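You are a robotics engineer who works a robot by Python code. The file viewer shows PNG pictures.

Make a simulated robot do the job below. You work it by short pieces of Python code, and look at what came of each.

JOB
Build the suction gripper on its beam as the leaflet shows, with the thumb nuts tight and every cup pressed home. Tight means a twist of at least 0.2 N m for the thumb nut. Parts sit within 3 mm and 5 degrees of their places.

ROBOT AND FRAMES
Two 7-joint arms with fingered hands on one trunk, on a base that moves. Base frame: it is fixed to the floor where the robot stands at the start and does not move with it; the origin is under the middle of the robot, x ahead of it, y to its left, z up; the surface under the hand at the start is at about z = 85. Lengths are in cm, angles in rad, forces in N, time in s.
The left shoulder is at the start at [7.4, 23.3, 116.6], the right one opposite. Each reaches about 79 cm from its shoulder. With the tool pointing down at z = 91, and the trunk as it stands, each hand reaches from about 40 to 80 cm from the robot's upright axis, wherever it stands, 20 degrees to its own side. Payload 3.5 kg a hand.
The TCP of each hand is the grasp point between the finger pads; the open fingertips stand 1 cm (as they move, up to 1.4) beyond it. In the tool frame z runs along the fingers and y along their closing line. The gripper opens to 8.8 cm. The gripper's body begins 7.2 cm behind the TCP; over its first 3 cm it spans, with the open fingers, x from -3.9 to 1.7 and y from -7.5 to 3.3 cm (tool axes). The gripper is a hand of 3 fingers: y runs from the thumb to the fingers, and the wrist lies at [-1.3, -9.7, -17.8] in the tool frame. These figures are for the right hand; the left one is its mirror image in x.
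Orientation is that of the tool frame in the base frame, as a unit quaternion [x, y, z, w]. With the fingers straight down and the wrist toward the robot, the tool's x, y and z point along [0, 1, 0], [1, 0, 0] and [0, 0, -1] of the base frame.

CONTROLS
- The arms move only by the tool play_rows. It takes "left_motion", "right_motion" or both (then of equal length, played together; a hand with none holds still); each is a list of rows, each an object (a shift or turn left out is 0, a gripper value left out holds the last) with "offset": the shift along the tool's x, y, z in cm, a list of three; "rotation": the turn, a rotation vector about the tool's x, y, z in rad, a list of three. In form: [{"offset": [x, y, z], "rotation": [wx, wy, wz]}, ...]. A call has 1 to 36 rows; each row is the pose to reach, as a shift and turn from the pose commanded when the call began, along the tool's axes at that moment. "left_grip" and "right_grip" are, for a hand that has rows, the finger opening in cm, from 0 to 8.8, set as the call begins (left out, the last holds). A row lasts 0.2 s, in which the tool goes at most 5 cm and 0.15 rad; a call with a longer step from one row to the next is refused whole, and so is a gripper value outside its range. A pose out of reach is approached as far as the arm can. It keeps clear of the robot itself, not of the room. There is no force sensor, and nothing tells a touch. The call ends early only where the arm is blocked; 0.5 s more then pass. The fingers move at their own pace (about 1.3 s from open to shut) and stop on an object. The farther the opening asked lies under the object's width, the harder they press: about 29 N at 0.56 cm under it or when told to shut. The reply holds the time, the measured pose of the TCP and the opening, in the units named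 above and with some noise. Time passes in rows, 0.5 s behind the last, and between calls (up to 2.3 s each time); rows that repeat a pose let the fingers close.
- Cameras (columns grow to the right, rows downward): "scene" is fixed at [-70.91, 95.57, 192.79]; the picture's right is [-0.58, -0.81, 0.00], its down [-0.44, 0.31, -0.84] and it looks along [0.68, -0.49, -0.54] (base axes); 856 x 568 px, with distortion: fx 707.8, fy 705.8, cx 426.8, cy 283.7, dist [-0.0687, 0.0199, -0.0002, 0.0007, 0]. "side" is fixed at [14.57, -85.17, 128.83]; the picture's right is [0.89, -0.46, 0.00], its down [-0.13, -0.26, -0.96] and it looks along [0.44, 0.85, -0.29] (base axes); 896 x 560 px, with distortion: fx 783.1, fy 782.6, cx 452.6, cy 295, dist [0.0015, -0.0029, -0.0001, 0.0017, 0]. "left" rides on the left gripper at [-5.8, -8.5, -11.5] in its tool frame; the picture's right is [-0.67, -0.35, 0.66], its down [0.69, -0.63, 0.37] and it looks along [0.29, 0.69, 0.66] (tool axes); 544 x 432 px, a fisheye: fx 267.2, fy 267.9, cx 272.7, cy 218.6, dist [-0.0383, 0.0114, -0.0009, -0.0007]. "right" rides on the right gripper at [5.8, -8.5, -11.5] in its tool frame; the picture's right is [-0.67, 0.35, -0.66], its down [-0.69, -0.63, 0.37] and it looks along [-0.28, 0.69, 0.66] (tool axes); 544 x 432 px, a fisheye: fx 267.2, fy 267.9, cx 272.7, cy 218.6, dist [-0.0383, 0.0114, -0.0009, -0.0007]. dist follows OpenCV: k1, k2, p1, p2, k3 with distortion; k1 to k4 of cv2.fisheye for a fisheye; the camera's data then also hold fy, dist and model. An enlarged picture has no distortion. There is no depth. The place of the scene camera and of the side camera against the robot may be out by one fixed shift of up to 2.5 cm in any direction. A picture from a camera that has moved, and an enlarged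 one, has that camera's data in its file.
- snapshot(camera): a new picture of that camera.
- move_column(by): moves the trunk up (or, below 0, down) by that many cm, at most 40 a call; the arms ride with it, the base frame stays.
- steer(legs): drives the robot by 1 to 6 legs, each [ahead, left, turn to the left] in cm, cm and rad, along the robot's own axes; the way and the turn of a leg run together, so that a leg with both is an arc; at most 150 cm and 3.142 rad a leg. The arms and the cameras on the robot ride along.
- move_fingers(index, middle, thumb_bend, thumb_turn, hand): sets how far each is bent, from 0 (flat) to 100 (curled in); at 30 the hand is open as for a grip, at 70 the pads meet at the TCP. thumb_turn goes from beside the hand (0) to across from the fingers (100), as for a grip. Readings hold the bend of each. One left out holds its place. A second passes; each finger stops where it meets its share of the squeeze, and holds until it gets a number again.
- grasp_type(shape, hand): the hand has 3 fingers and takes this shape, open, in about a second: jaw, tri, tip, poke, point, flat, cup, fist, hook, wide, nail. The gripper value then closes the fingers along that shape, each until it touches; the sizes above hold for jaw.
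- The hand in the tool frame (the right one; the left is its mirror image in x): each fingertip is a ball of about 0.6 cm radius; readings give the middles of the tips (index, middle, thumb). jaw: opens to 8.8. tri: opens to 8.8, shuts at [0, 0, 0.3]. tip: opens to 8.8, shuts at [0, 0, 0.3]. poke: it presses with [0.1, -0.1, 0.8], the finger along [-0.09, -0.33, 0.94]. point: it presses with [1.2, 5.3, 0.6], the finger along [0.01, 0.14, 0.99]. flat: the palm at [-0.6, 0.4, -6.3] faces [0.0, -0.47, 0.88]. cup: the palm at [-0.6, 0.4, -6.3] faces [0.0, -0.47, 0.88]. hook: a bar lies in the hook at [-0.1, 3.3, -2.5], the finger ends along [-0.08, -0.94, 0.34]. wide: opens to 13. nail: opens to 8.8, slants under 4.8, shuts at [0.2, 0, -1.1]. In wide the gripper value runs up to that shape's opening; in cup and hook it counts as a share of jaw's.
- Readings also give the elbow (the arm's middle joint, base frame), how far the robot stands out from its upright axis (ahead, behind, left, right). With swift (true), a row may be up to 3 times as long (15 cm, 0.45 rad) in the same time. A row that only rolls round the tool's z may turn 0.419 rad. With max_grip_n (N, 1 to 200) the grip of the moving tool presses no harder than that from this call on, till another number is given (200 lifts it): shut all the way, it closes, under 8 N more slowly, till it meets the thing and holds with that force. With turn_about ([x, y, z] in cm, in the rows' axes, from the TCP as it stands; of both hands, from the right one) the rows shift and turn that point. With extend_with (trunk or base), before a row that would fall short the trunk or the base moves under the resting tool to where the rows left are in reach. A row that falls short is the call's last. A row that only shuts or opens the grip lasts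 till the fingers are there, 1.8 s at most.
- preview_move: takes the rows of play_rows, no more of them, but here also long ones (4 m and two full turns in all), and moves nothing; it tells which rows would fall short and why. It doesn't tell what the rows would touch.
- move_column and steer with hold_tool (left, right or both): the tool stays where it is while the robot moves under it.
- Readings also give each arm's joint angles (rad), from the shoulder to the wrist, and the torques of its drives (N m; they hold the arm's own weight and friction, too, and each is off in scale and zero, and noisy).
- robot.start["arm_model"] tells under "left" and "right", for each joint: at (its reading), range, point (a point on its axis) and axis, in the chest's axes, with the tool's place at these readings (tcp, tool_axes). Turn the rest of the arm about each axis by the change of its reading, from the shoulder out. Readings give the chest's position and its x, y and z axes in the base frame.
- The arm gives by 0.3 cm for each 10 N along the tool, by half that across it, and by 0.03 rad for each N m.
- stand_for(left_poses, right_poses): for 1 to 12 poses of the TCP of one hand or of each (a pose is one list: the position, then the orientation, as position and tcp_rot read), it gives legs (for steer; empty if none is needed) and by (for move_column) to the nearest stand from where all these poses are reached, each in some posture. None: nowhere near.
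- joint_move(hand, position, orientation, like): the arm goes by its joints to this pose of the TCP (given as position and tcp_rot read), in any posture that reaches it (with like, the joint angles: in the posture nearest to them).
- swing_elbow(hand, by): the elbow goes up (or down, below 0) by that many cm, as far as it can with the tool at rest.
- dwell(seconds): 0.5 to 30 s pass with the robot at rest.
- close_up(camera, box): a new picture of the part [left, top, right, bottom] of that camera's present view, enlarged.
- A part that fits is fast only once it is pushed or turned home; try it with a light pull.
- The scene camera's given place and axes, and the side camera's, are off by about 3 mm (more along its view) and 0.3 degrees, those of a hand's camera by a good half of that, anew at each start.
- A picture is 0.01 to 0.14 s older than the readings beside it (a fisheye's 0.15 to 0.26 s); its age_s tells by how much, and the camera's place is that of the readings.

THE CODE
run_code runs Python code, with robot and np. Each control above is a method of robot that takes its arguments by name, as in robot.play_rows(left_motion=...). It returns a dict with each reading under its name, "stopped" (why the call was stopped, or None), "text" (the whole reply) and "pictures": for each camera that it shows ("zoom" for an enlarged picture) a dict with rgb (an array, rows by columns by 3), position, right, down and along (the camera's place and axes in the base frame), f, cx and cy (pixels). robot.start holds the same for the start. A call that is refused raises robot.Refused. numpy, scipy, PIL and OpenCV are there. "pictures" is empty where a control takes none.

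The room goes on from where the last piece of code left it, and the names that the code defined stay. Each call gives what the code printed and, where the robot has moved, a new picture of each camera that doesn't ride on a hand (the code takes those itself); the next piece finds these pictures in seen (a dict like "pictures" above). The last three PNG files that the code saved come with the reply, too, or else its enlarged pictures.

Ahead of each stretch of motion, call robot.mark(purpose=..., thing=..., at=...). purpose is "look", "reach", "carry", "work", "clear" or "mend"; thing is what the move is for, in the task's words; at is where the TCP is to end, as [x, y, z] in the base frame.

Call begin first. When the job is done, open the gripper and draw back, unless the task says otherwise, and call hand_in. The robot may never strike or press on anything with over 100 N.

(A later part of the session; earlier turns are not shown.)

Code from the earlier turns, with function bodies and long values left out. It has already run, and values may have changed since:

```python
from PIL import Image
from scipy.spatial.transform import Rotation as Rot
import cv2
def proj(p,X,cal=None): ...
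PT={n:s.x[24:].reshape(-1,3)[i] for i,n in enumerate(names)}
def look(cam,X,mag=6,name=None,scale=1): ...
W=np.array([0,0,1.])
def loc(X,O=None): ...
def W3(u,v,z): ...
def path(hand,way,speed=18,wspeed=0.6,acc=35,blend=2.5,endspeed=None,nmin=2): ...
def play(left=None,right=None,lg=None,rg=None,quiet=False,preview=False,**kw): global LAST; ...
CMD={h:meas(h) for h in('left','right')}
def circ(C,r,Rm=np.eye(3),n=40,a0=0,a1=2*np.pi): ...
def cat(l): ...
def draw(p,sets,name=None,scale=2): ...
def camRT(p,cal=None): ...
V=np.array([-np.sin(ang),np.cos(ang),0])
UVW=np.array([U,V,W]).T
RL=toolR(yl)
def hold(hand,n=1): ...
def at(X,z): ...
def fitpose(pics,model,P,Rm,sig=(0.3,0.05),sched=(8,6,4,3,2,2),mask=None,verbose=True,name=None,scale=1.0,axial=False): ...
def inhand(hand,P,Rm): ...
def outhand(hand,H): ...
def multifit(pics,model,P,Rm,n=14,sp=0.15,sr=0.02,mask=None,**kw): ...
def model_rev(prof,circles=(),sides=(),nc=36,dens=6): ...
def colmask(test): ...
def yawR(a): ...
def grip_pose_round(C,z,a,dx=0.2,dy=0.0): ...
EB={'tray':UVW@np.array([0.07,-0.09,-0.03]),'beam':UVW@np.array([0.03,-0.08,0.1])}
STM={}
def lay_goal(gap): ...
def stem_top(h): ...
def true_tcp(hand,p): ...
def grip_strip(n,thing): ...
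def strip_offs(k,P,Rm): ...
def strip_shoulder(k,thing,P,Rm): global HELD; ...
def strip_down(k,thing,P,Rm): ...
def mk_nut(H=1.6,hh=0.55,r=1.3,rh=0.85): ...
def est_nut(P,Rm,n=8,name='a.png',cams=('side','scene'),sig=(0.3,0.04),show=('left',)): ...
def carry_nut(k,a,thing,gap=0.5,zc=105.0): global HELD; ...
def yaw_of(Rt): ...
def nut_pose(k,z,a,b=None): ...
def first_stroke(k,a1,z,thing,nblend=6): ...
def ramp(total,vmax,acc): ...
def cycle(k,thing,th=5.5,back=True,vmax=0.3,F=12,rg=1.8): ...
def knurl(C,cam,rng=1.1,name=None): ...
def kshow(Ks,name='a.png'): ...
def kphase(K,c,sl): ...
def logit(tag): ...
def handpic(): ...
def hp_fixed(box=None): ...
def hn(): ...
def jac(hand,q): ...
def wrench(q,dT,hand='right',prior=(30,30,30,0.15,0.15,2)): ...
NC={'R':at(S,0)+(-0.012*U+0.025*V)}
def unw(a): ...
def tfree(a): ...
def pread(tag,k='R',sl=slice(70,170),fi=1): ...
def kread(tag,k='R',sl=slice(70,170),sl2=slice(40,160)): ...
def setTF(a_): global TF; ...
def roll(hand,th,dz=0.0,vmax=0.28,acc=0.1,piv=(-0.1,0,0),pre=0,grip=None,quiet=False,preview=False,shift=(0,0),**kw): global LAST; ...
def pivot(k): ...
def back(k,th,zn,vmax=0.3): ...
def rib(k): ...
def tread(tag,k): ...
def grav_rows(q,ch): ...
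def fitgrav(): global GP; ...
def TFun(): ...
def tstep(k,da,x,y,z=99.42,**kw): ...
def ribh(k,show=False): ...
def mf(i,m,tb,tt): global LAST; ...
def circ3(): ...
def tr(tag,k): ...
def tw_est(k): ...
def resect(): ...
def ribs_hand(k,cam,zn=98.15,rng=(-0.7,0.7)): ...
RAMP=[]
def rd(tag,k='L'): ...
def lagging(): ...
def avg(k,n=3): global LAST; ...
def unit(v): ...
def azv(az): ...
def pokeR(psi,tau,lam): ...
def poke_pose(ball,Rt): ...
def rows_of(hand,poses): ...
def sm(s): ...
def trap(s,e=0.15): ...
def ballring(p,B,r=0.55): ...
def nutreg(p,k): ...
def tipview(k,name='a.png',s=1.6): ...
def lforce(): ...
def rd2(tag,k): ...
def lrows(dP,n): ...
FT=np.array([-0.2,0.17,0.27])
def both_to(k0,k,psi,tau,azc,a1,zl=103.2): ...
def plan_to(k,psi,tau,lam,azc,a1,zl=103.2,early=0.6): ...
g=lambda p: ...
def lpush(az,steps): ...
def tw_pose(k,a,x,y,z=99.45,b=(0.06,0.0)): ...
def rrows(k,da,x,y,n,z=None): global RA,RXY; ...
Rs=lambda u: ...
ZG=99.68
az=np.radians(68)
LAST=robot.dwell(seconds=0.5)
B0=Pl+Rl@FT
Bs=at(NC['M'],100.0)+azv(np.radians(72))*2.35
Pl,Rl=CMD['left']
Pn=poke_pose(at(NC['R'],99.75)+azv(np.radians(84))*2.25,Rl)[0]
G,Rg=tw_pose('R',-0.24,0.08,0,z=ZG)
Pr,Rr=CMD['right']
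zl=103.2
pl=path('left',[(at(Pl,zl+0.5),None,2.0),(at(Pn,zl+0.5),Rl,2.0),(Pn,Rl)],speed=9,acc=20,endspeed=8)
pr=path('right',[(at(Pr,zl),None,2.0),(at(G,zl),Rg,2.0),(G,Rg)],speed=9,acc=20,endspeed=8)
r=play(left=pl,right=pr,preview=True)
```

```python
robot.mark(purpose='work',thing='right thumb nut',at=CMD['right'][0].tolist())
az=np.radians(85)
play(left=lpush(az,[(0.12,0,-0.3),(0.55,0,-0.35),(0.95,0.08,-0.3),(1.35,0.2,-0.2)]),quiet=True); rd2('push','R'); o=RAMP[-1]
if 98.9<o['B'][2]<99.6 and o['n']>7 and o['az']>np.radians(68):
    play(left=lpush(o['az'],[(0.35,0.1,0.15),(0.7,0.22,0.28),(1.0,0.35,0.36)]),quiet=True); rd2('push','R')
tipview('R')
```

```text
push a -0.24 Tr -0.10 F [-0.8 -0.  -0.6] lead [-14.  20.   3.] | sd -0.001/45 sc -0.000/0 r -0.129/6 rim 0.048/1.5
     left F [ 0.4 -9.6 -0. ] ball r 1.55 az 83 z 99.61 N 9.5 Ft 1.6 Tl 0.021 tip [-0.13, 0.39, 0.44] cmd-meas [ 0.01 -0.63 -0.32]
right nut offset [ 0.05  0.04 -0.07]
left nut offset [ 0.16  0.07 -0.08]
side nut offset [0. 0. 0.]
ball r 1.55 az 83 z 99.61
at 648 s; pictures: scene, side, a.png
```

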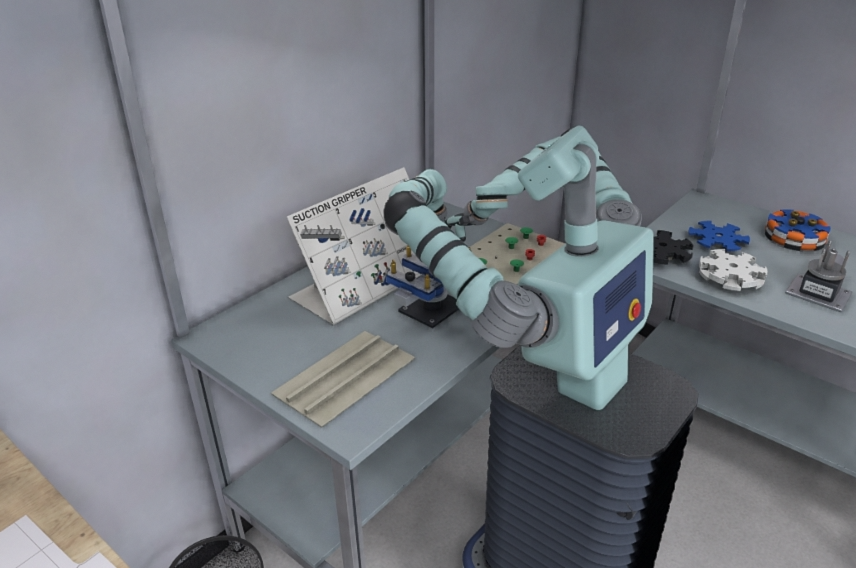

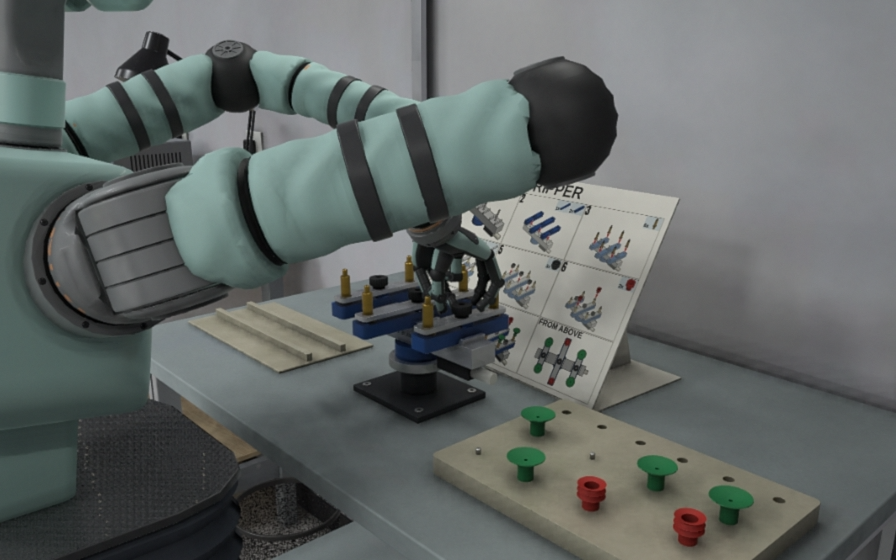

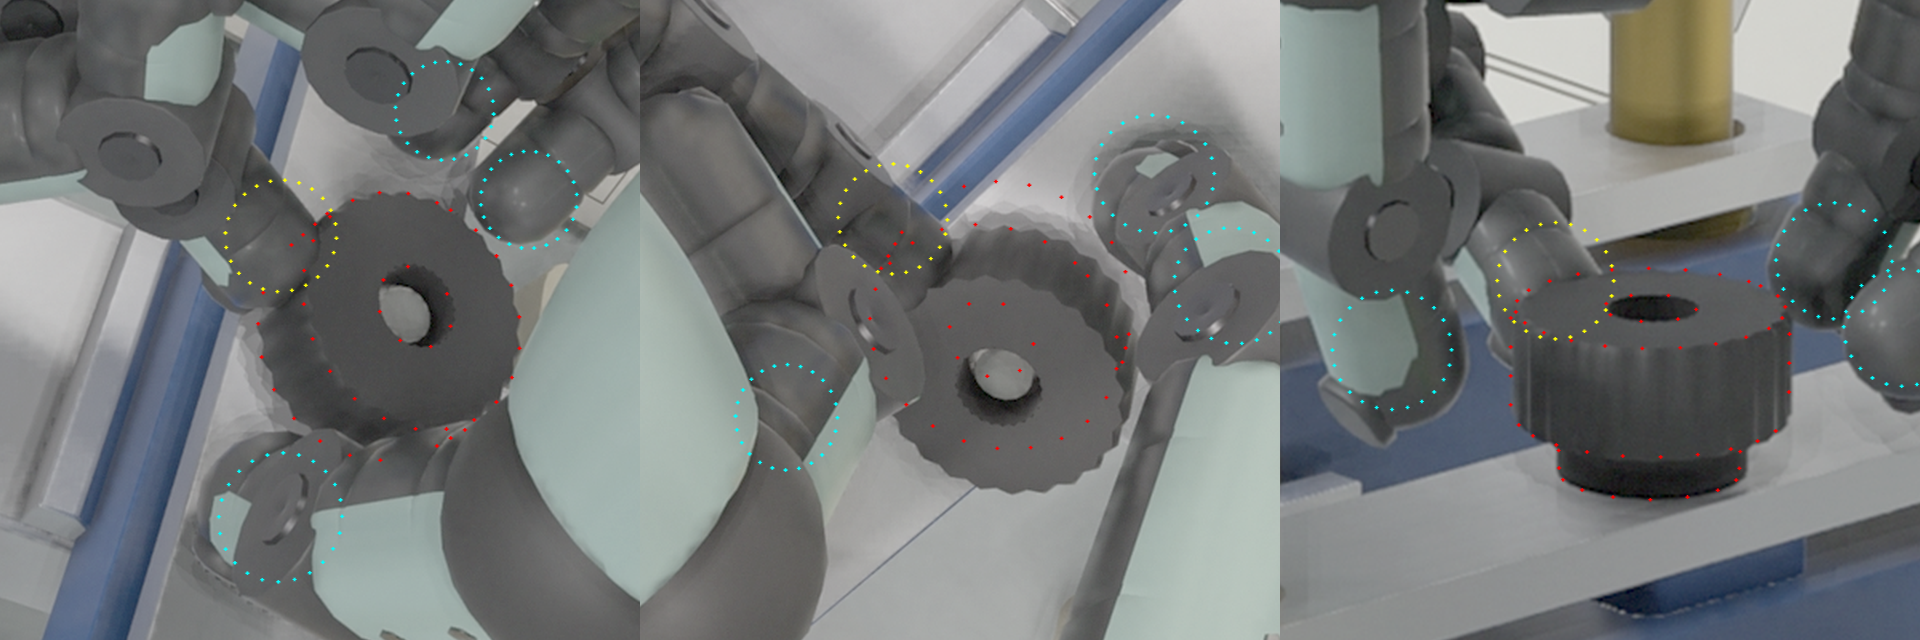

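```python
play(left=lpush(np.radians(83),[(0.38,0.15,0.03),(0.75,0.33,0.07),(1.1,0.52,0.1)]),quiet=True); rd2('push','R'); o=RAMP[-1]
if o['n']>20 and o['B'][2]<99.75 and abs(o['F']).max()<3:
    play(right=hold('right'),rg=0,max_grip_n=20,quiet=True); rd2('grip','R')
tipview('R')
```

```text
push a -0.24 Tr -0.17 F [-0.9 -0.1 -0.4] lead [-14.  20.   3.] | sd -0.008/36 sc -0.000/0 r -0.020/26 rim 0.066/1.2
     left F [ -2.2 -29.1  -0.2] ball r 1.41 az 67 z 99.66 N 27.7 Ft 9.1 Tl 0.118 tip [-0.09, 0.58, 0.39] cmd-meas [ 0.   -1.37 -0.36]
grip a -0.24 Tr -0.06 F [-2.   0.7 -1.7] lead [-53.   5.  31.] | sd -0.005/34 sc -0.000/0 r -0.016/2 rim 0.087/0.6
     left F [  0.  -32.5   4.7] ball r 1.43 az 66 z 99.57 N 29.6 Ft 13.5 Tl 0.175 tip [-0.11, 0.39, 0.41] cmd-meas [-0.02 -1.52 -0.16]
right nut offset [-0.07  0.02  0.1 ]
left nut offset [-0.16  0.1   0.05]
side nut offset [0. 0. 0.]
ball r 1.43 az 66 z 99.57
at 651 s; pictures: scene, side, a.png
```

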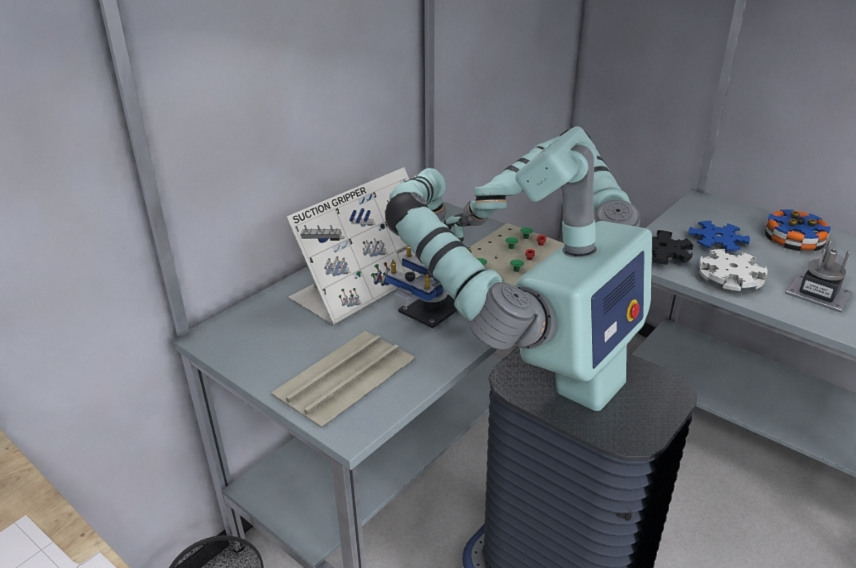

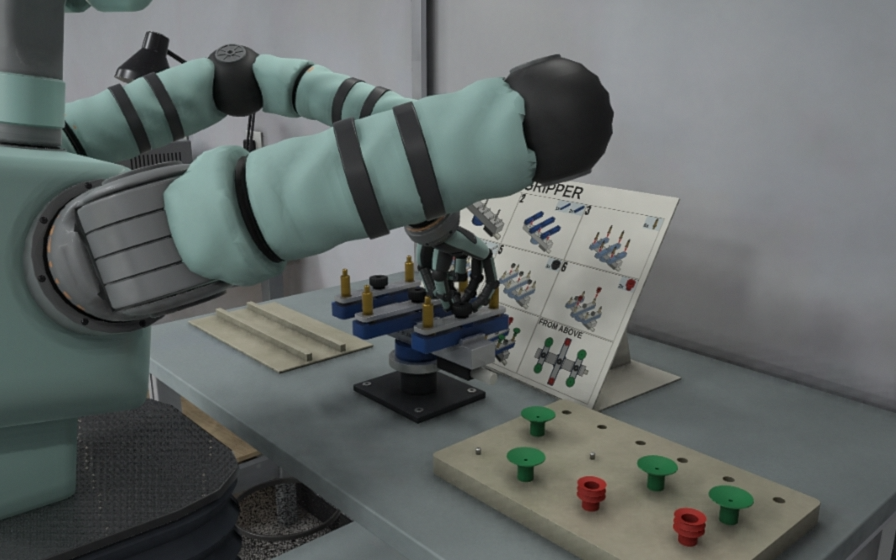

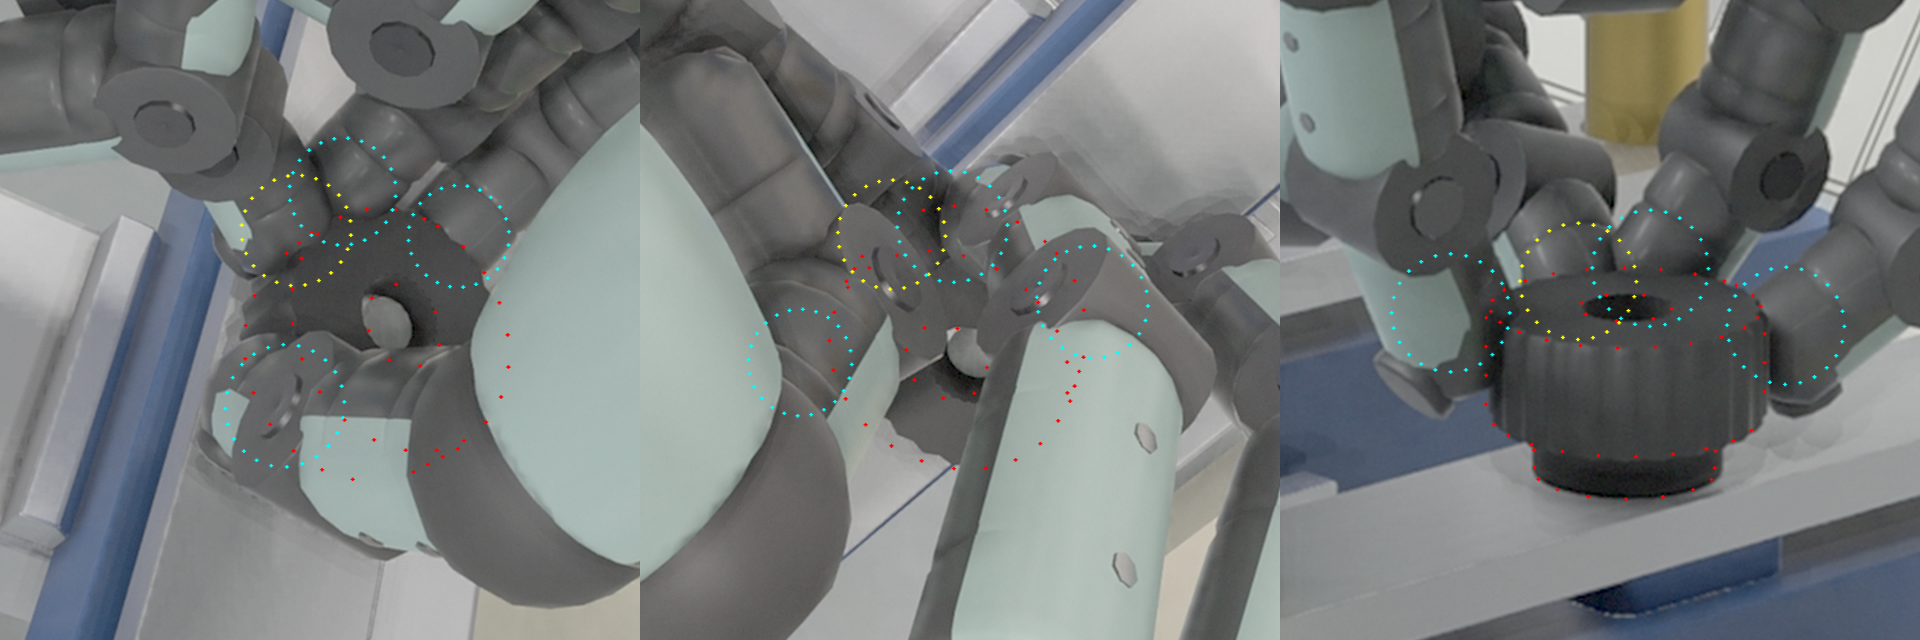

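```python
robot.mark(purpose='mend',thing='right thumb nut',at=CMD['right'][0].tolist())
play(right=hold('right')+rrows('R',0.0,-0.27,-0.05,2),rg=3.2,quiet=True); rd2('free','R')
robot.mark(purpose='work',thing='right thumb nut',at=CMD['right'][0].tolist())
play(right=hold('right'),rg=0,max_grip_n=20,quiet=True); rd2('grip','R'); o=RAMP[-1]
if o['lead'][2][0]>-42 and o['n']>20:
    for i in range(3):
        play(right=rrows('R',0.125,-0.3-0.03*i,-0.05,2),quiet=True); rd2('s','R'); o=RAMP[-1]
        if LAST['stopped'] or o['n']<18 or abs(o['lead'][2][2])>25: break
tipview('R')
```

```text
free a -0.24 Tr -0.15 F [-0.6  0.2  0.2] lead [-14.  22.   2.] | sd -0.005/34 sc -0.000/0 r -0.028/25 rim 0.019/1.2
     left F [  1.3 -35.9   6.4] ball r 1.53 az 66 z 99.58 N 32.3 Ft 15.7 Tl 0.204 tip [-0.08, 0.33, 0.28] cmd-meas [-0.05 -1.56 -0.03]
grip a -0.24 Tr -0.07 F [-0.4  0.2  0.6] lead [-18.  39.   0.] | sd -0.008/36 sc -0.000/0 r -0.018/12 rim 0.043/1.6
     left F [  1.8 -36.4   5.1] ball r 1.53 az 67 z 99.58 N 32.7 Ft 16.1 Tl 0.210 tip [-0.08, 0.33, 0.28] cmd-meas [-0.04 -1.56 -0.03]
s a -0.36 Tr -0.04 F [-2.7  0.8 -1.8] lead [-18.  42. -11.] | sd -0.008/52 sc -0.000/0 r -0.024/9 rim 0.058/1.2
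     left F [  1.  -35.1   6.4] ball r 1.54 az 67 z 99.57 N 31.8 Ft 14.8 Tl 0.192 tip [-0.08, 0.33, 0.28] cmd-meas [-0.04 -1.57 -0.02]
s a -0.49 Tr 0.02 F [ 1.6  0.5 -0.8] lead [-14.  41. -11.] | sd -0.023/39 sc -0.000/0 r -0.047/11 rim 0.029/0.8
     left F [  0.9 -36.3   6.4] ball r 1.53 az 66 z 99.58 N 32.9 Ft 15.5 Tl 0.201 tip [-0.08, 0.33, 0.28] cmd-meas [-0.05 -1.56 -0.03]
s a -0.60 Tr 0.06 F [ 3.6  0.  -1.9] lead [-14.  42. -15.] | sd -0.021/36 sc -0.000/0 r 0.055/10 rim 0.026/2.0
     left F [  1.1 -36.8   6.1] ball r 1.53 az 66 z 99.58 N 33.1 Ft 16.1 Tl 0.209 tip [-0.08, 0.33, 0.28] cmd-meas [-0.06 -1.56 -0.03]
right nut offset [-0.11  0.02  0.06]
left nut offset [-0.12 -0.01 -0.05]
side nut offset [0. 0. 0.]
ball r 1.53 az 66 z 99.58
at 658 s; pictures: scene, side, a.png
```

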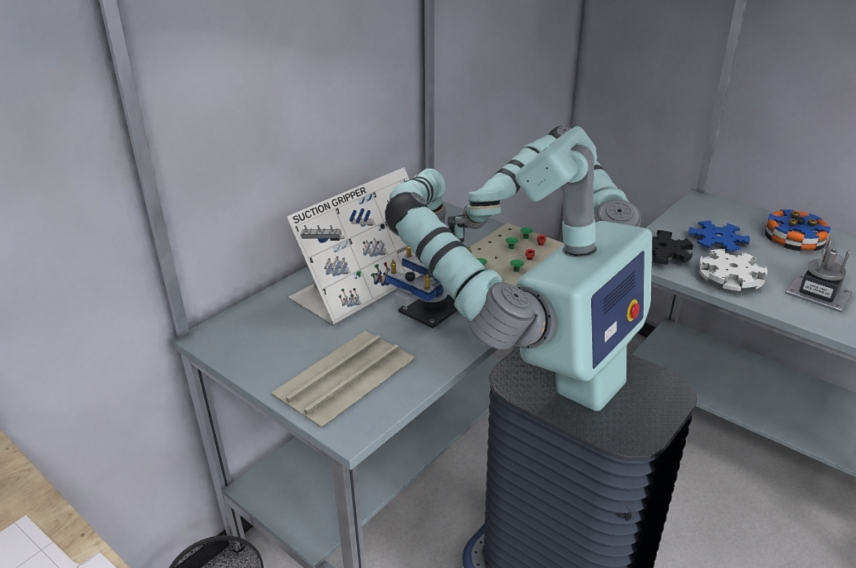

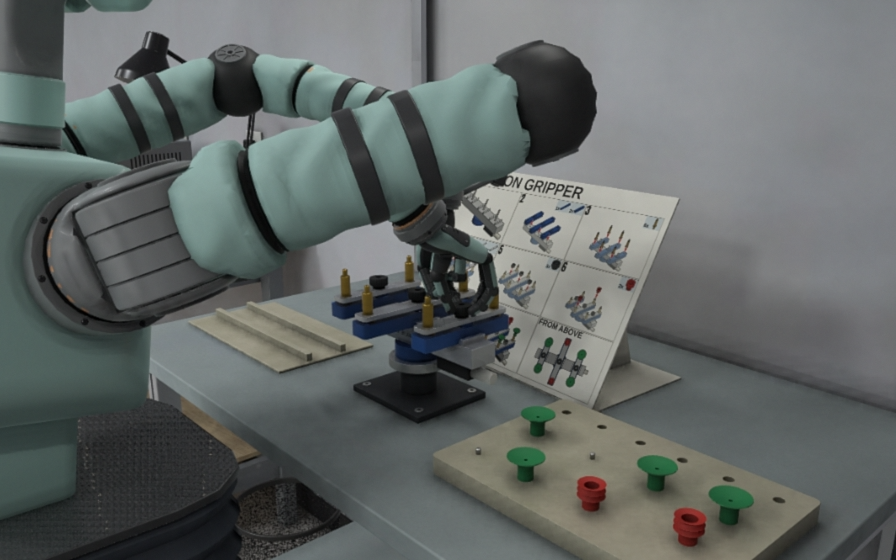

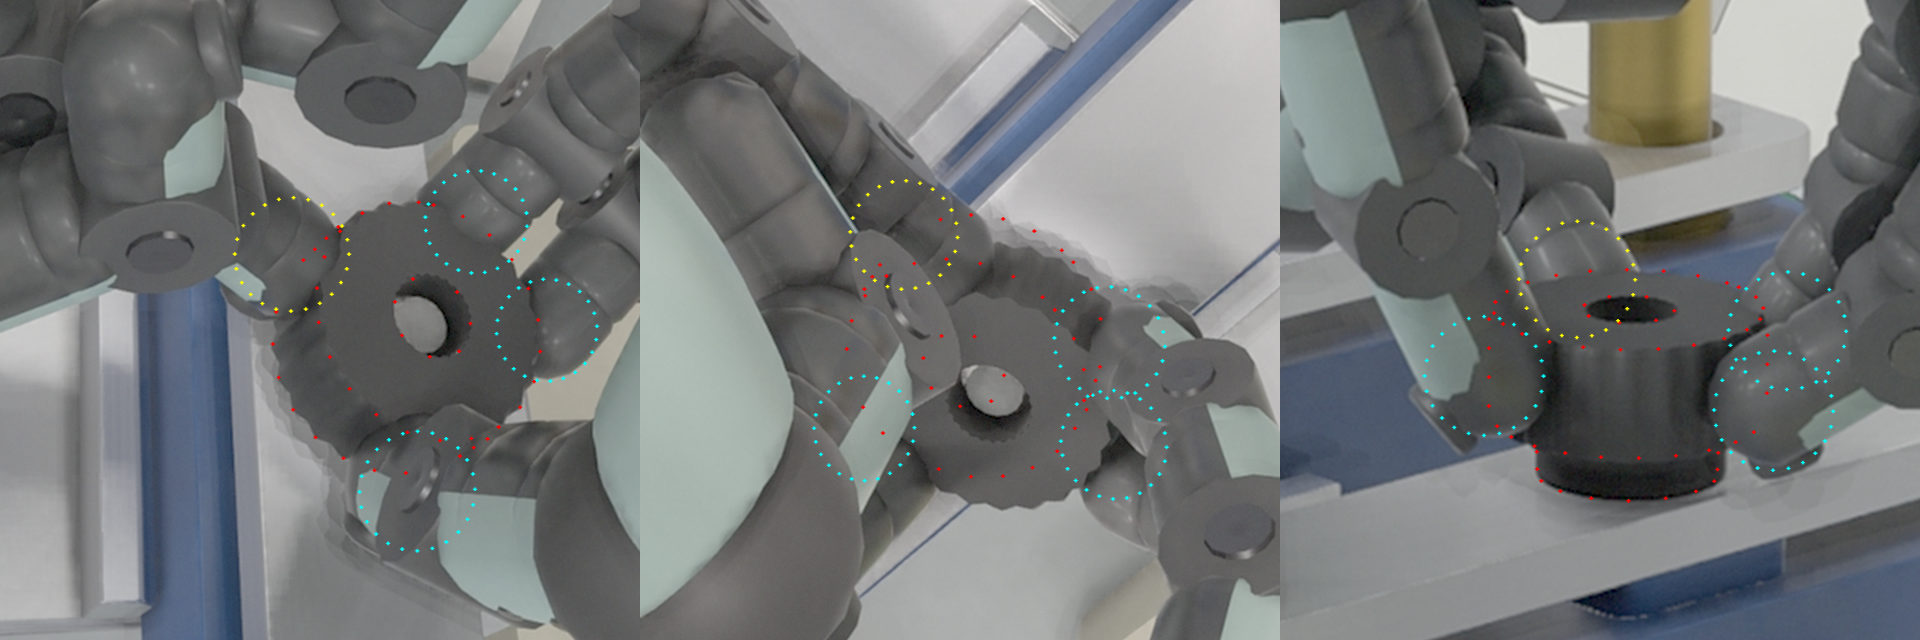

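```python
for n_ in ('R1','R2','G1','G2','G3','G4'): print(n_,loc(PT[n_]))
ims=[]
for n_ in ('R1','R2','G2','G3'):
    ims.append(look('side',at(PT[n_],88.4),6)['rgb'][100:460,268:628])
ims2=[cv2.resize(look('scene',at(PT[n_],88.4),6)['rgb'][194:374,338:518],(360,360),interpolation=cv2.INTER_CUBIC) for n_ in ('R1','R2','G2','G3')]
Image.fromarray(np.vstack([np.hstack(ims),np.hstack(ims2)])).save('a.png')
Image.fromarray(robot.close_up(camera='side',box=[500,250,680,400])['pictures']['zoom']['rgb']).save('b.png')
Image.fromarray(robot.close_up(camera='scene',box=[305,250,395,320])['pictures']['zoom']['rgb']).save('c.png')
```

```text
R1 [ -7.755 -35.482  89.24 ]
R2 [ -5.727 -44.851  89.198]
G1 [  0.015 -21.485  89.16 ]
G2 [ -8.478 -27.483  89.16 ]
G3 [  0.015 -37.483  89.162]
G4 [  0.029 -45.482  89.158]
at 658 s; pictures: a.png, b.png, c.png
```

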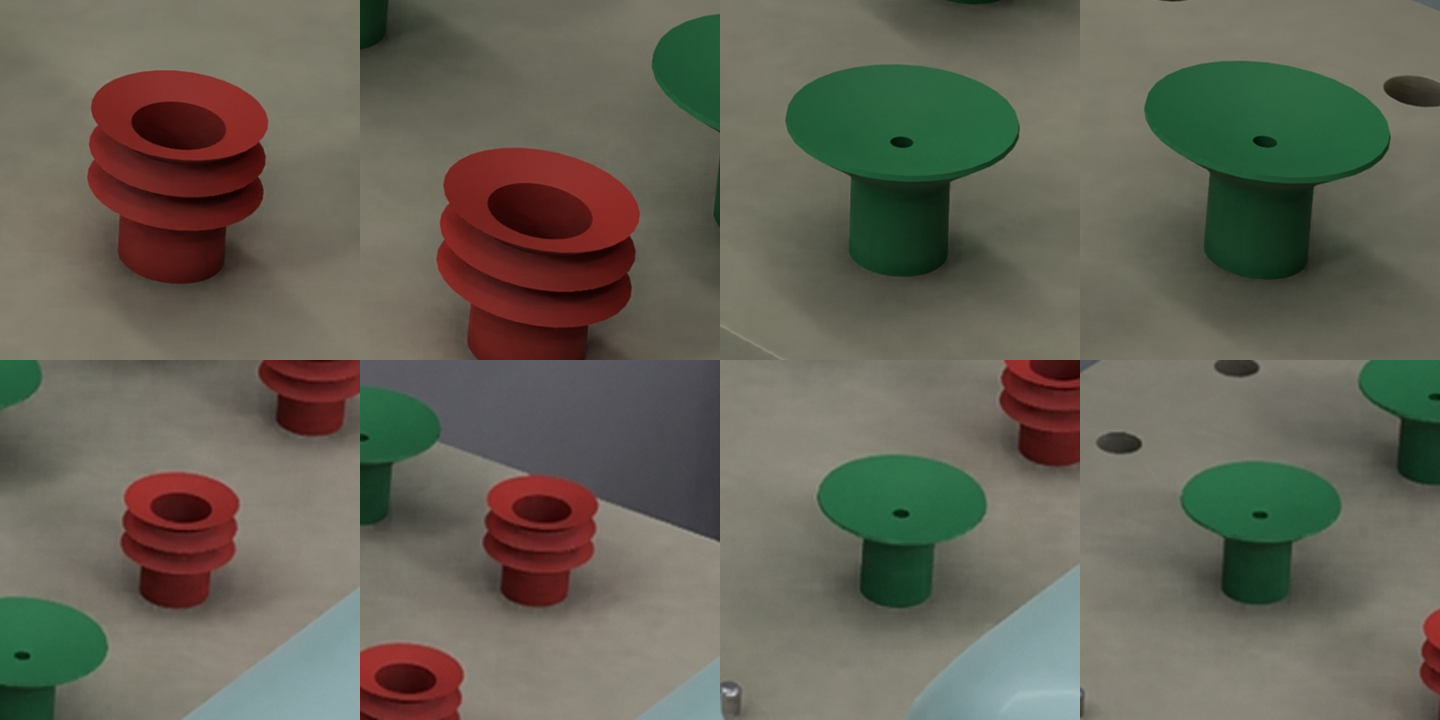

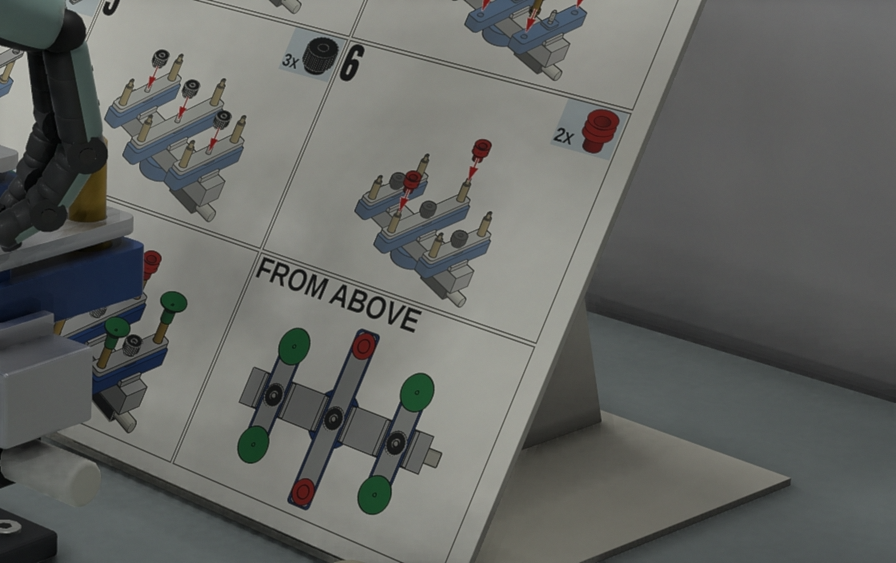

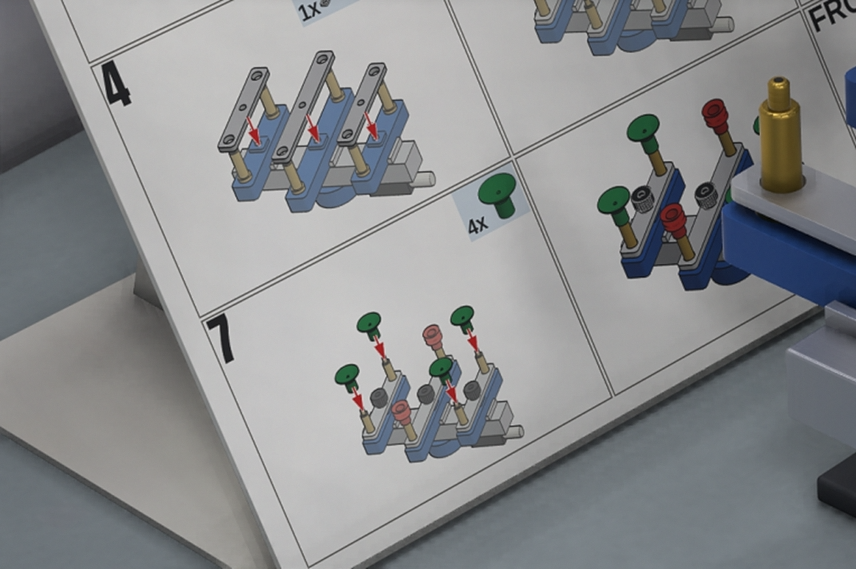

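```python
RED=colmask(lambda h,s,v:((h<20)|(h>340))&(s>0.45)); GREEN=colmask(lambda h,s,v:(h>110)&(h<175)&(s>0.4))
def red_model(z1=1.2,z2=1.85,z3=2.5,r=1.4,rn=0.835,zh=2.15,rh=0.73):
    prof=[(0,rn),(z1-0.33,rn),(z1,r),((z1+z2)/2,0.95),(z2,r),((z2+z3)/2,0.95),(z3-0.01,r),(z3,0.0)]
    m=model_rev(prof,[(0,rn),(z1,r),(z2,r),(z3,r)],[(0.1,0.7,rn)],nc=30,dens=10)
    return m
def green_model(z=2.48,r=2.0,rn=0.84):
    prof=[(0,rn),(1.55,rn),(z-0.1,r),(z-0.01,r),(z,0.0)]
    return model_rev(prof,[(0,rn),(z,r)],[(0.1,1.4,rn)],nc=30,dens=12)
REDM=red_model(); GREENM=green_model(); CP={}
ims=[]
for n_ in ('R1','R2','G1','G2','G3','G4'):
    M_,mk=(REDM,RED) if n_[0]=='R' else (GREENM,GREEN); P0=at(PT[n_],87.05)
    fx=[look(c,P0+W*1.3,6) for c in ('side','scene')]
    P1,R1=multifit(fx,M_,P0,UVW,mask=mk,n=8,sp=0.1,sr=0.0,sig=(0.3,0.003)); P1,R1=fitpose(fx,M_,P1,UVW,mask=mk,sched=(3,2,2),sig=(0.3,0.003)); CP[n_]=P1; print(n_,loc(P1))
    if n_ in('R1','G2'):
        for p in fx:
            s=2.0 if p['cam']=='side' else 3.4; im=draw(p,[(proj(p,M_(UVW.T@(camRT(p)[1]-P1))[0]@UVW.T+P1)[::2],(255,255,0))],None,s); c=im.shape[1]//2; m=im.shape[0]//2; ims.append(im[m-250:m+250,c-250:c+250])
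Image.fromarray(np.hstack(ims)).save('a.png')
```

```text
fit inliers [('side', 77, 119), ('scene', 107, 118)] sd [0.012 0.013 0.009 0.003 0.003 0.003]
R1 [ -7.806 -35.423  87.114]
  fit inliers [('side', 80, 117), ('scene', 112, 121)] sd [0.013 0.012 0.01  0.003 0.003 0.003]
R2 [ -5.801 -44.792  87.102]
  fit inliers [('side', 73, 104), ('scene', 27, 100)] sd [0.021 0.029 0.019 0.003 0.003 0.003]
G1 [  0.006 -21.494  87.059]
  fit inliers [('side', 62, 102), ('scene', 93, 100)] sd [0.01  0.013 0.012 0.003 0.003 0.003]
G2 [ -8.487 -27.495  87.057]
  fit inliers [('side', 67, 102), ('scene', 101, 102)] sd [0.012 0.012 0.012 0.003 0.003 0.003]
G3 [  0.01  -37.499  87.058]
  fit inliers [('side', 67, 102), ('scene', 99, 102)] sd [0.013 0.011 0.012 0.003 0.003 0.003]
G4 [  0.016 -45.495  87.049]
at 658 s; pictures: a.png
```

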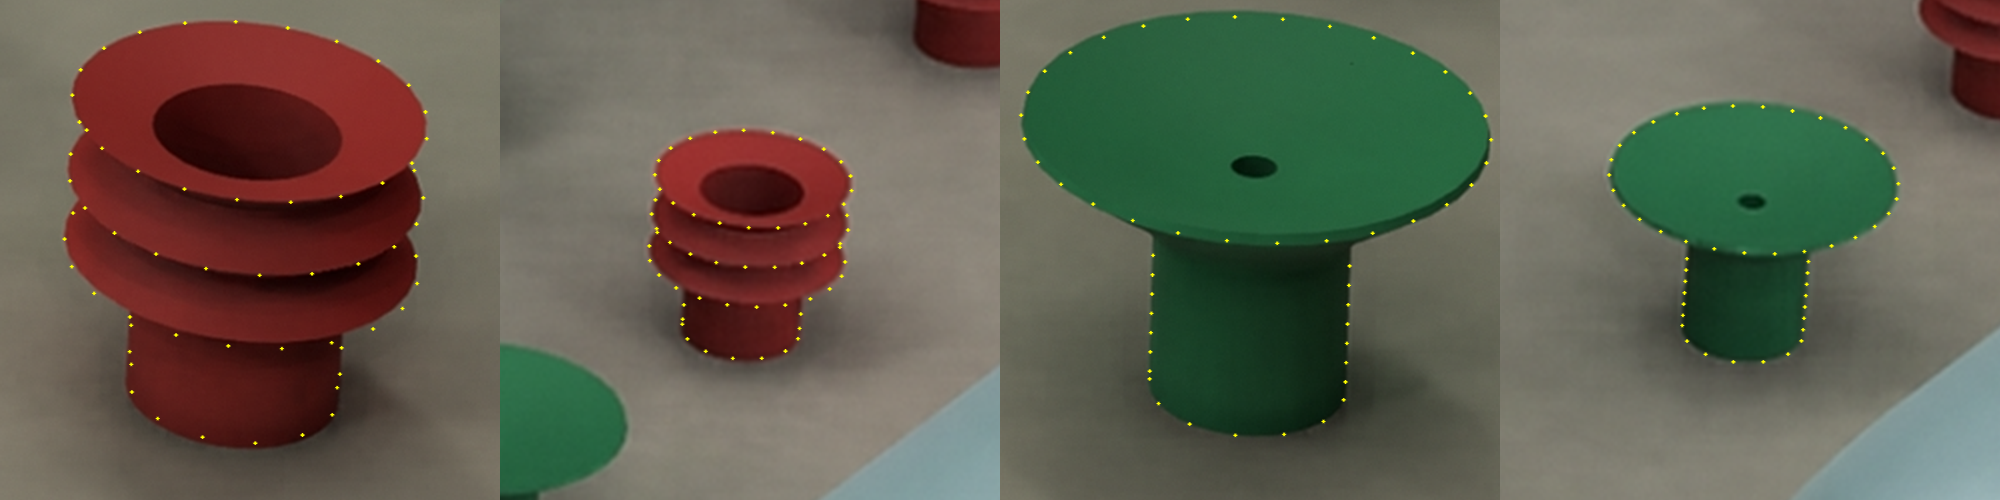

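```python
REDM=red_model(1.31,1.91,2.55)
def green_model():
    prof=[(0,0.84),(1.55,0.84),(2.47,2.0),(2.55,2.0),(2.56,0.0)]
    m=model_rev(prof,[(0,0.84)],[(0.1,1.4,0.84)],nc=30,dens=12)
    def f(c):
        a0=np.arctan2(c[1],c[0]); return cat([m(c),circ([0,0,2.47],2.0,n=30,a0=a0-1.4,a1=a0+1.4),circ([0,0,2.56],2.0,n=30,a0=a0+1.7,a1=a0+2*np.pi-1.7)])
    return f
GREENM=green_model()
for n_ in CP: CP[n_]=at(CP[n_],87.06)
Pl,Rl=CMD['left']; B0=Pl+Rl@FT; Bs=at(NC['R'],100.1)+azv(np.radians(74))*2.35
robot.mark(purpose='clear',thing='right thumb nut',at=at(CMD['right'][0],104).tolist())
play(left=[poke_pose(B0+(Bs-B0)*np.array([u,u,u**3]),Rl) for u in(0.35,0.7,1.0)],right=rrows('R',-0.08,-0.1,0,3),rg=3.7,quiet=True)
print('after release',rib('R'),ribh('R')); TILT=0.0
G,Rg=grip_pose_round(CP['R1'],89.35,-0.45,dx=0.15,dy=-0.03); G=G-EB['tray']
Pr,Rr=CMD['right']; pr=path('right',[(at(Pr,105),None,2.5),(at(G,105)+6*V,Rg,7),(G+[0,0,5],Rg,3),(G,Rg)],speed=16,acc=25,endspeed=12)
Pl,Rl=CMD['left']; PK_=W3(0,36,103); v=Rot.from_matrix(RL@Rl.T).as_rotvec()
if v[2]>0: v=v*(1-2*np.pi/np.linalg.norm(v))
N=36; pl=[]
for s in np.arange(1,N+1)/N:
    Pq=Pl+(PK_-Pl)*sm((s-0.07)/0.72); Pq[2]=Pl[2]+(105.5-Pl[2])*sm(s/0.17)+(103-105.5)*sm((s-0.7)/0.3)
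    pl.append((Pq,Rot.from_rotvec(v*trap((s-0.22)/0.78,0.12)).as_matrix()@Rl))
print(np.linalg.norm(v),[loc(P_+R_@FT).round(1).tolist() for P_,R_ in pl[:18:2]])
r=play(left=pl,right=pr,preview=True); assert 'every row' in r['text']
robot.mark(purpose='reach',thing='red cup',at=G.tolist())
play(left=pl,right=pr)
Image.fromarray(np.hstack([look('right',CP['R1']+W*1.5,3)['rgb'],look('side',CP['R1']+W*2,6)['rgb'][8:552]])).save('a.png')
```

```text
after release {'scene': (np.float64(-0.0), 0), 'side': (np.float64(-0.007), 44)} (0.044, 1.7)
3.1578903823047426 [[0.6, -6.2, 100.5], [0.6, -6.2, 102.6], [0.6, -5.1, 104.7], [0.6, -2.9, 105.2], [0.6, 0.4, 105.2], [0.5, 4.3, 105.2], [0.5, 8.8, 105.2], [0.4, 13.6, 105.2], [0.3, 18.4, 105.2]]
36 rows: every row is in reach
left fingertips at the last pose, as now bent (base frame): [[46.9, 40.1, 102.7], [47.8, 40.6, 106.9], [46.6, 40.3, 106.4]]
right fingertips at the last pose, as now bent (base frame): [[60.6, -30.7, 89.2], [60.3, -32.1, 89.2], [55.7, -30.3, 89.3]]
left loc [ -0.231  35.994 102.97 ] meas-cmd [-0.231 -0.006 -0.03 ] rot [-0.004  0.002  0.002] open 0.01 tips [[-0.18, 0.05, 0.24], [0.8, -0.33, -3.83], [-0.51, -0.37, -3.38]] q [1.342, 1.513, -1.063, 1.583, 2.815, -1.635, -0.728]
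right loc [ -7.536 -35.411  89.51 ] meas-cmd [ 0.296 -0.194  0.195] rot [-0.002  0.004  0.002] open 3.7 tips [[0.53, 2.4, 0.32], [-0.96, 2.43, 0.29], [0.01, -2.49, 0.16]] q [1.513, 1.843, -1.822, 2.367, -2.782, 1.157, -1.752]
at 668 s; pictures: scene, side, a.png
```

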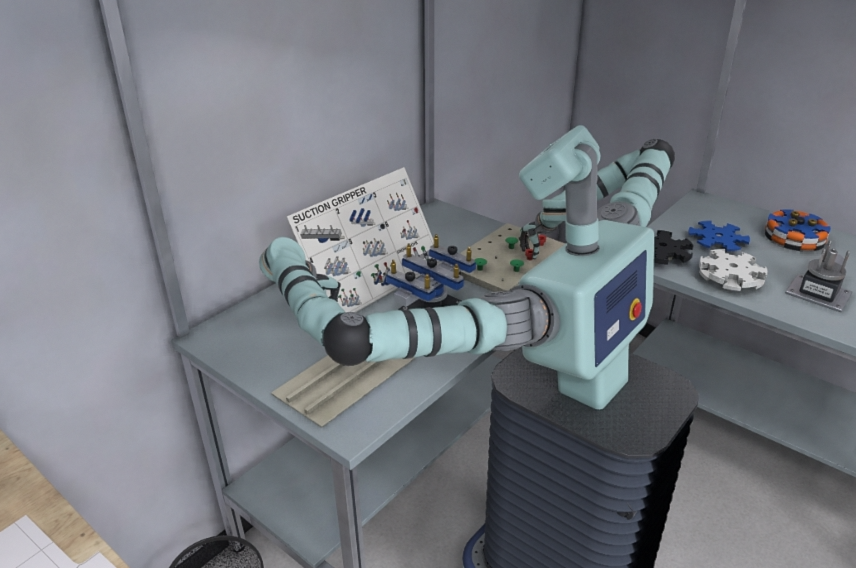

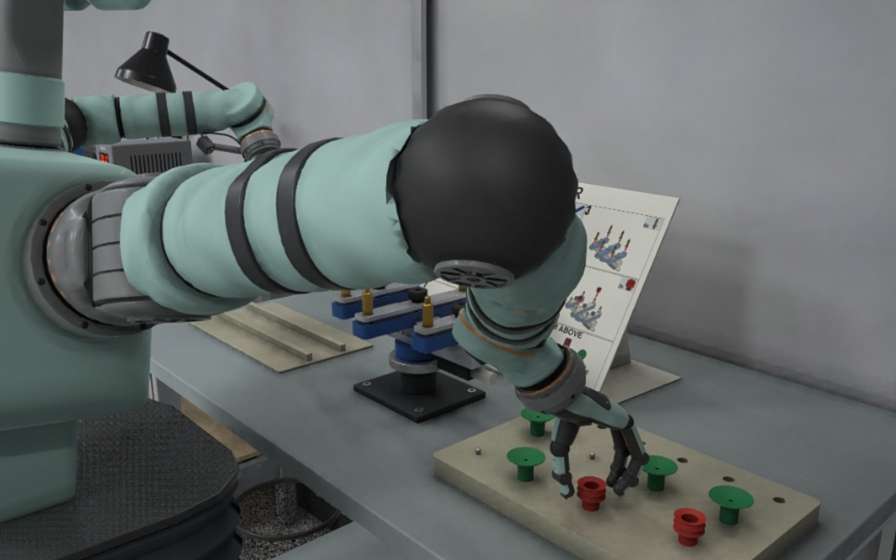

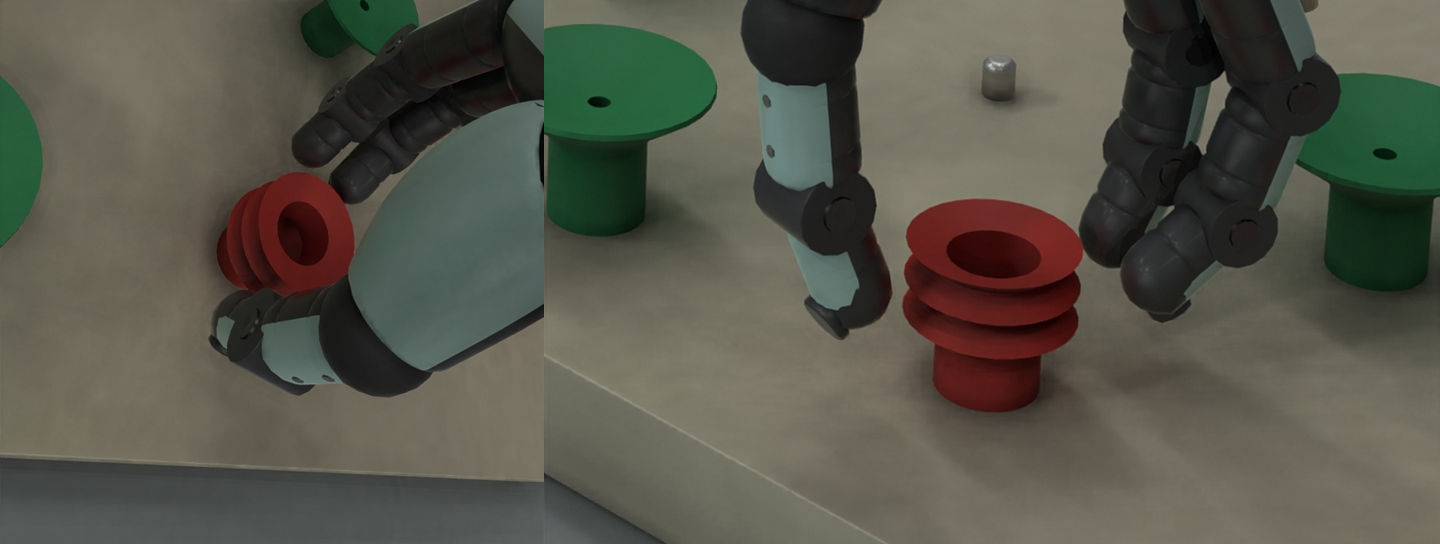

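```python
Pc,Rc=CMD['right']; Pc=Pc-0.2*Rc[:,1]-0.08*W
robot.mark(purpose='reach',thing='red cup',at=Pc.tolist())
play(right=[(Pc,Rc),(Pc,Rc)],rg=1.9,max_grip_n=14)
assert 2.0<LAST['right_opening']<3.0
HELD=inhand('right',CP['R1'],UVW); print(HELD[0])
def stem_tip(h): return STM[h][0]+STM[h][1][:,2]*4.7
print({h:loc(stem_tip(h)).round(2).tolist() for h in STM})
def est_cup(kind,P,Rm,name='a.png',sig=(0.3,0.04),show=('left',),n=8):
    M_,mk=(REDM,RED) if kind=='R' else (GREENM,GREEN)
    fx=[look(c,P+W*.8,6) for c in ('side','scene')]
    P1,R1=multifit(fx,M_,P,Rm,mask=mk,n=n,sp=0.12,sr=0.02,sig=sig)
    P1,R1=fitpose(fx,M_,P1,R1,mask=mk,sched=(3,2,2),sig=sig); print(' cup',loc(P1),'tilt',R1[:,2]@UVW[:,:2])
    ims=[]
    for p in fx+[look(c,P+W*.8,6 if c=='left' else 4) for c in show]:
        s={'side':1.3,'scene':2.2}.get(p['cam'],1.3)
        im=draw(p,[(proj(p,M_(R1.T@(camRT(p)[1]-P1))[0]@R1.T+P1)[::3],(255,255,0))],None,s); c=im.shape[1]//2; m=im.shape[0]//2; ims.append(im[m-300:m+300,c-300:c+300])
    if name: Image.fromarray(np.hstack(ims)).save(name)
    return P1,R1
def carry_cup(kind,h,a,thing,gap=0.6,zc=107.5):
    global HELD
    Rt=yawR(a); Pg=stem_tip(h)+[0,0,gap]-Rt@HELD[0]-EB['beam']; c,Rc=CMD['right']
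    pp=path('right',[(c+[0,0,3.5],Rc,0.5),(at(c,zc),None,7),(at(Pg,zc),Rt,2.0),(Pg,Rt)],speed=16,acc=15,endspeed=15)
    r=play(right=pp,preview=True); assert 'every row' in r['text']
    robot.mark(purpose='carry',thing=thing,at=Pg.tolist())
    play(right=pp)
    P,Rm=est_cup(kind,*outhand('right',HELD)); HELD=inhand('right',P,Rm); print(HELD[0]); return P,Rm
P,Rm=carry_cup('R','Mf',-0.1,'red cup')
Ps,Rs_=stem_top('Mf'); print(' cup - stem tip',(P-(Ps+Rs_[:,2]*4.7))@UVW)
```

```text
right loc [ -7.932 -35.306  89.46 ] meas-cmd [ 0.08  -0.176  0.225] rot [-0.003  0.001  0.002] open 2.36 tips [[0.51, 1.68, 0.4], [-0.89, 1.69, 0.28], [-0.05, -2.01, 0.27]] q [1.51, 1.845, -1.822, 2.374, -2.791, 1.159, -1.747]
[-0.044  0.163  2.4  ]
{'Lf': [5.5, 8.52, 101.87], 'Ln': [-5.56, 8.51, 101.83], 'Mf': [7.97, -0.12, 101.87], 'Mn': [-8.0, 0.18, 101.86], 'Rf': [5.58, -8.49, 101.85], 'Rn': [-5.45, -8.48, 101.84]}
23 rows: every row is in reach
right fingertips at the last pose, as now bent (base frame): [[65.6, 8.2, 104.4], [65.9, 6.8, 104.5], [62.1, 7.1, 104.5]]
right loc [  7.662  -0.113 104.89 ] meas-cmd [-0.088 -0.118  0.167] rot [-0.002  0.006  0.   ] open 2.2 tips [[0.57, 1.41, 0.27], [-0.89, 1.68, 0.31], [0.03, -1.68, 0.19]] q [1.995, 0.794, -1.534, 1.71, -2.34, 1.59, -2.101]
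  fit inliers [('side', 92, 126), ('scene', 76, 122)] sd [0.015 0.019 0.008 0.006 0.007 0.04 ]
 cup [  7.715  -0.305 102.563] tilt [-0.006 -0.047]
[-0.18   0.086  2.327]
 fixed: end [  7.978  -0.14  100.927] tilt [-0.001  0.005]
  fit inliers [('side', 55, 96), ('scene', 50, 96)] sd [0.024 0.033 0.049 0.013 0.009 0.05 ]
 all:   end [  7.978  -0.14  100.927] tilt [-0.001  0.004]
 cup - stem tip [-0.262 -0.169  0.636]
at 674 s; pictures: scene, side, a.png
```

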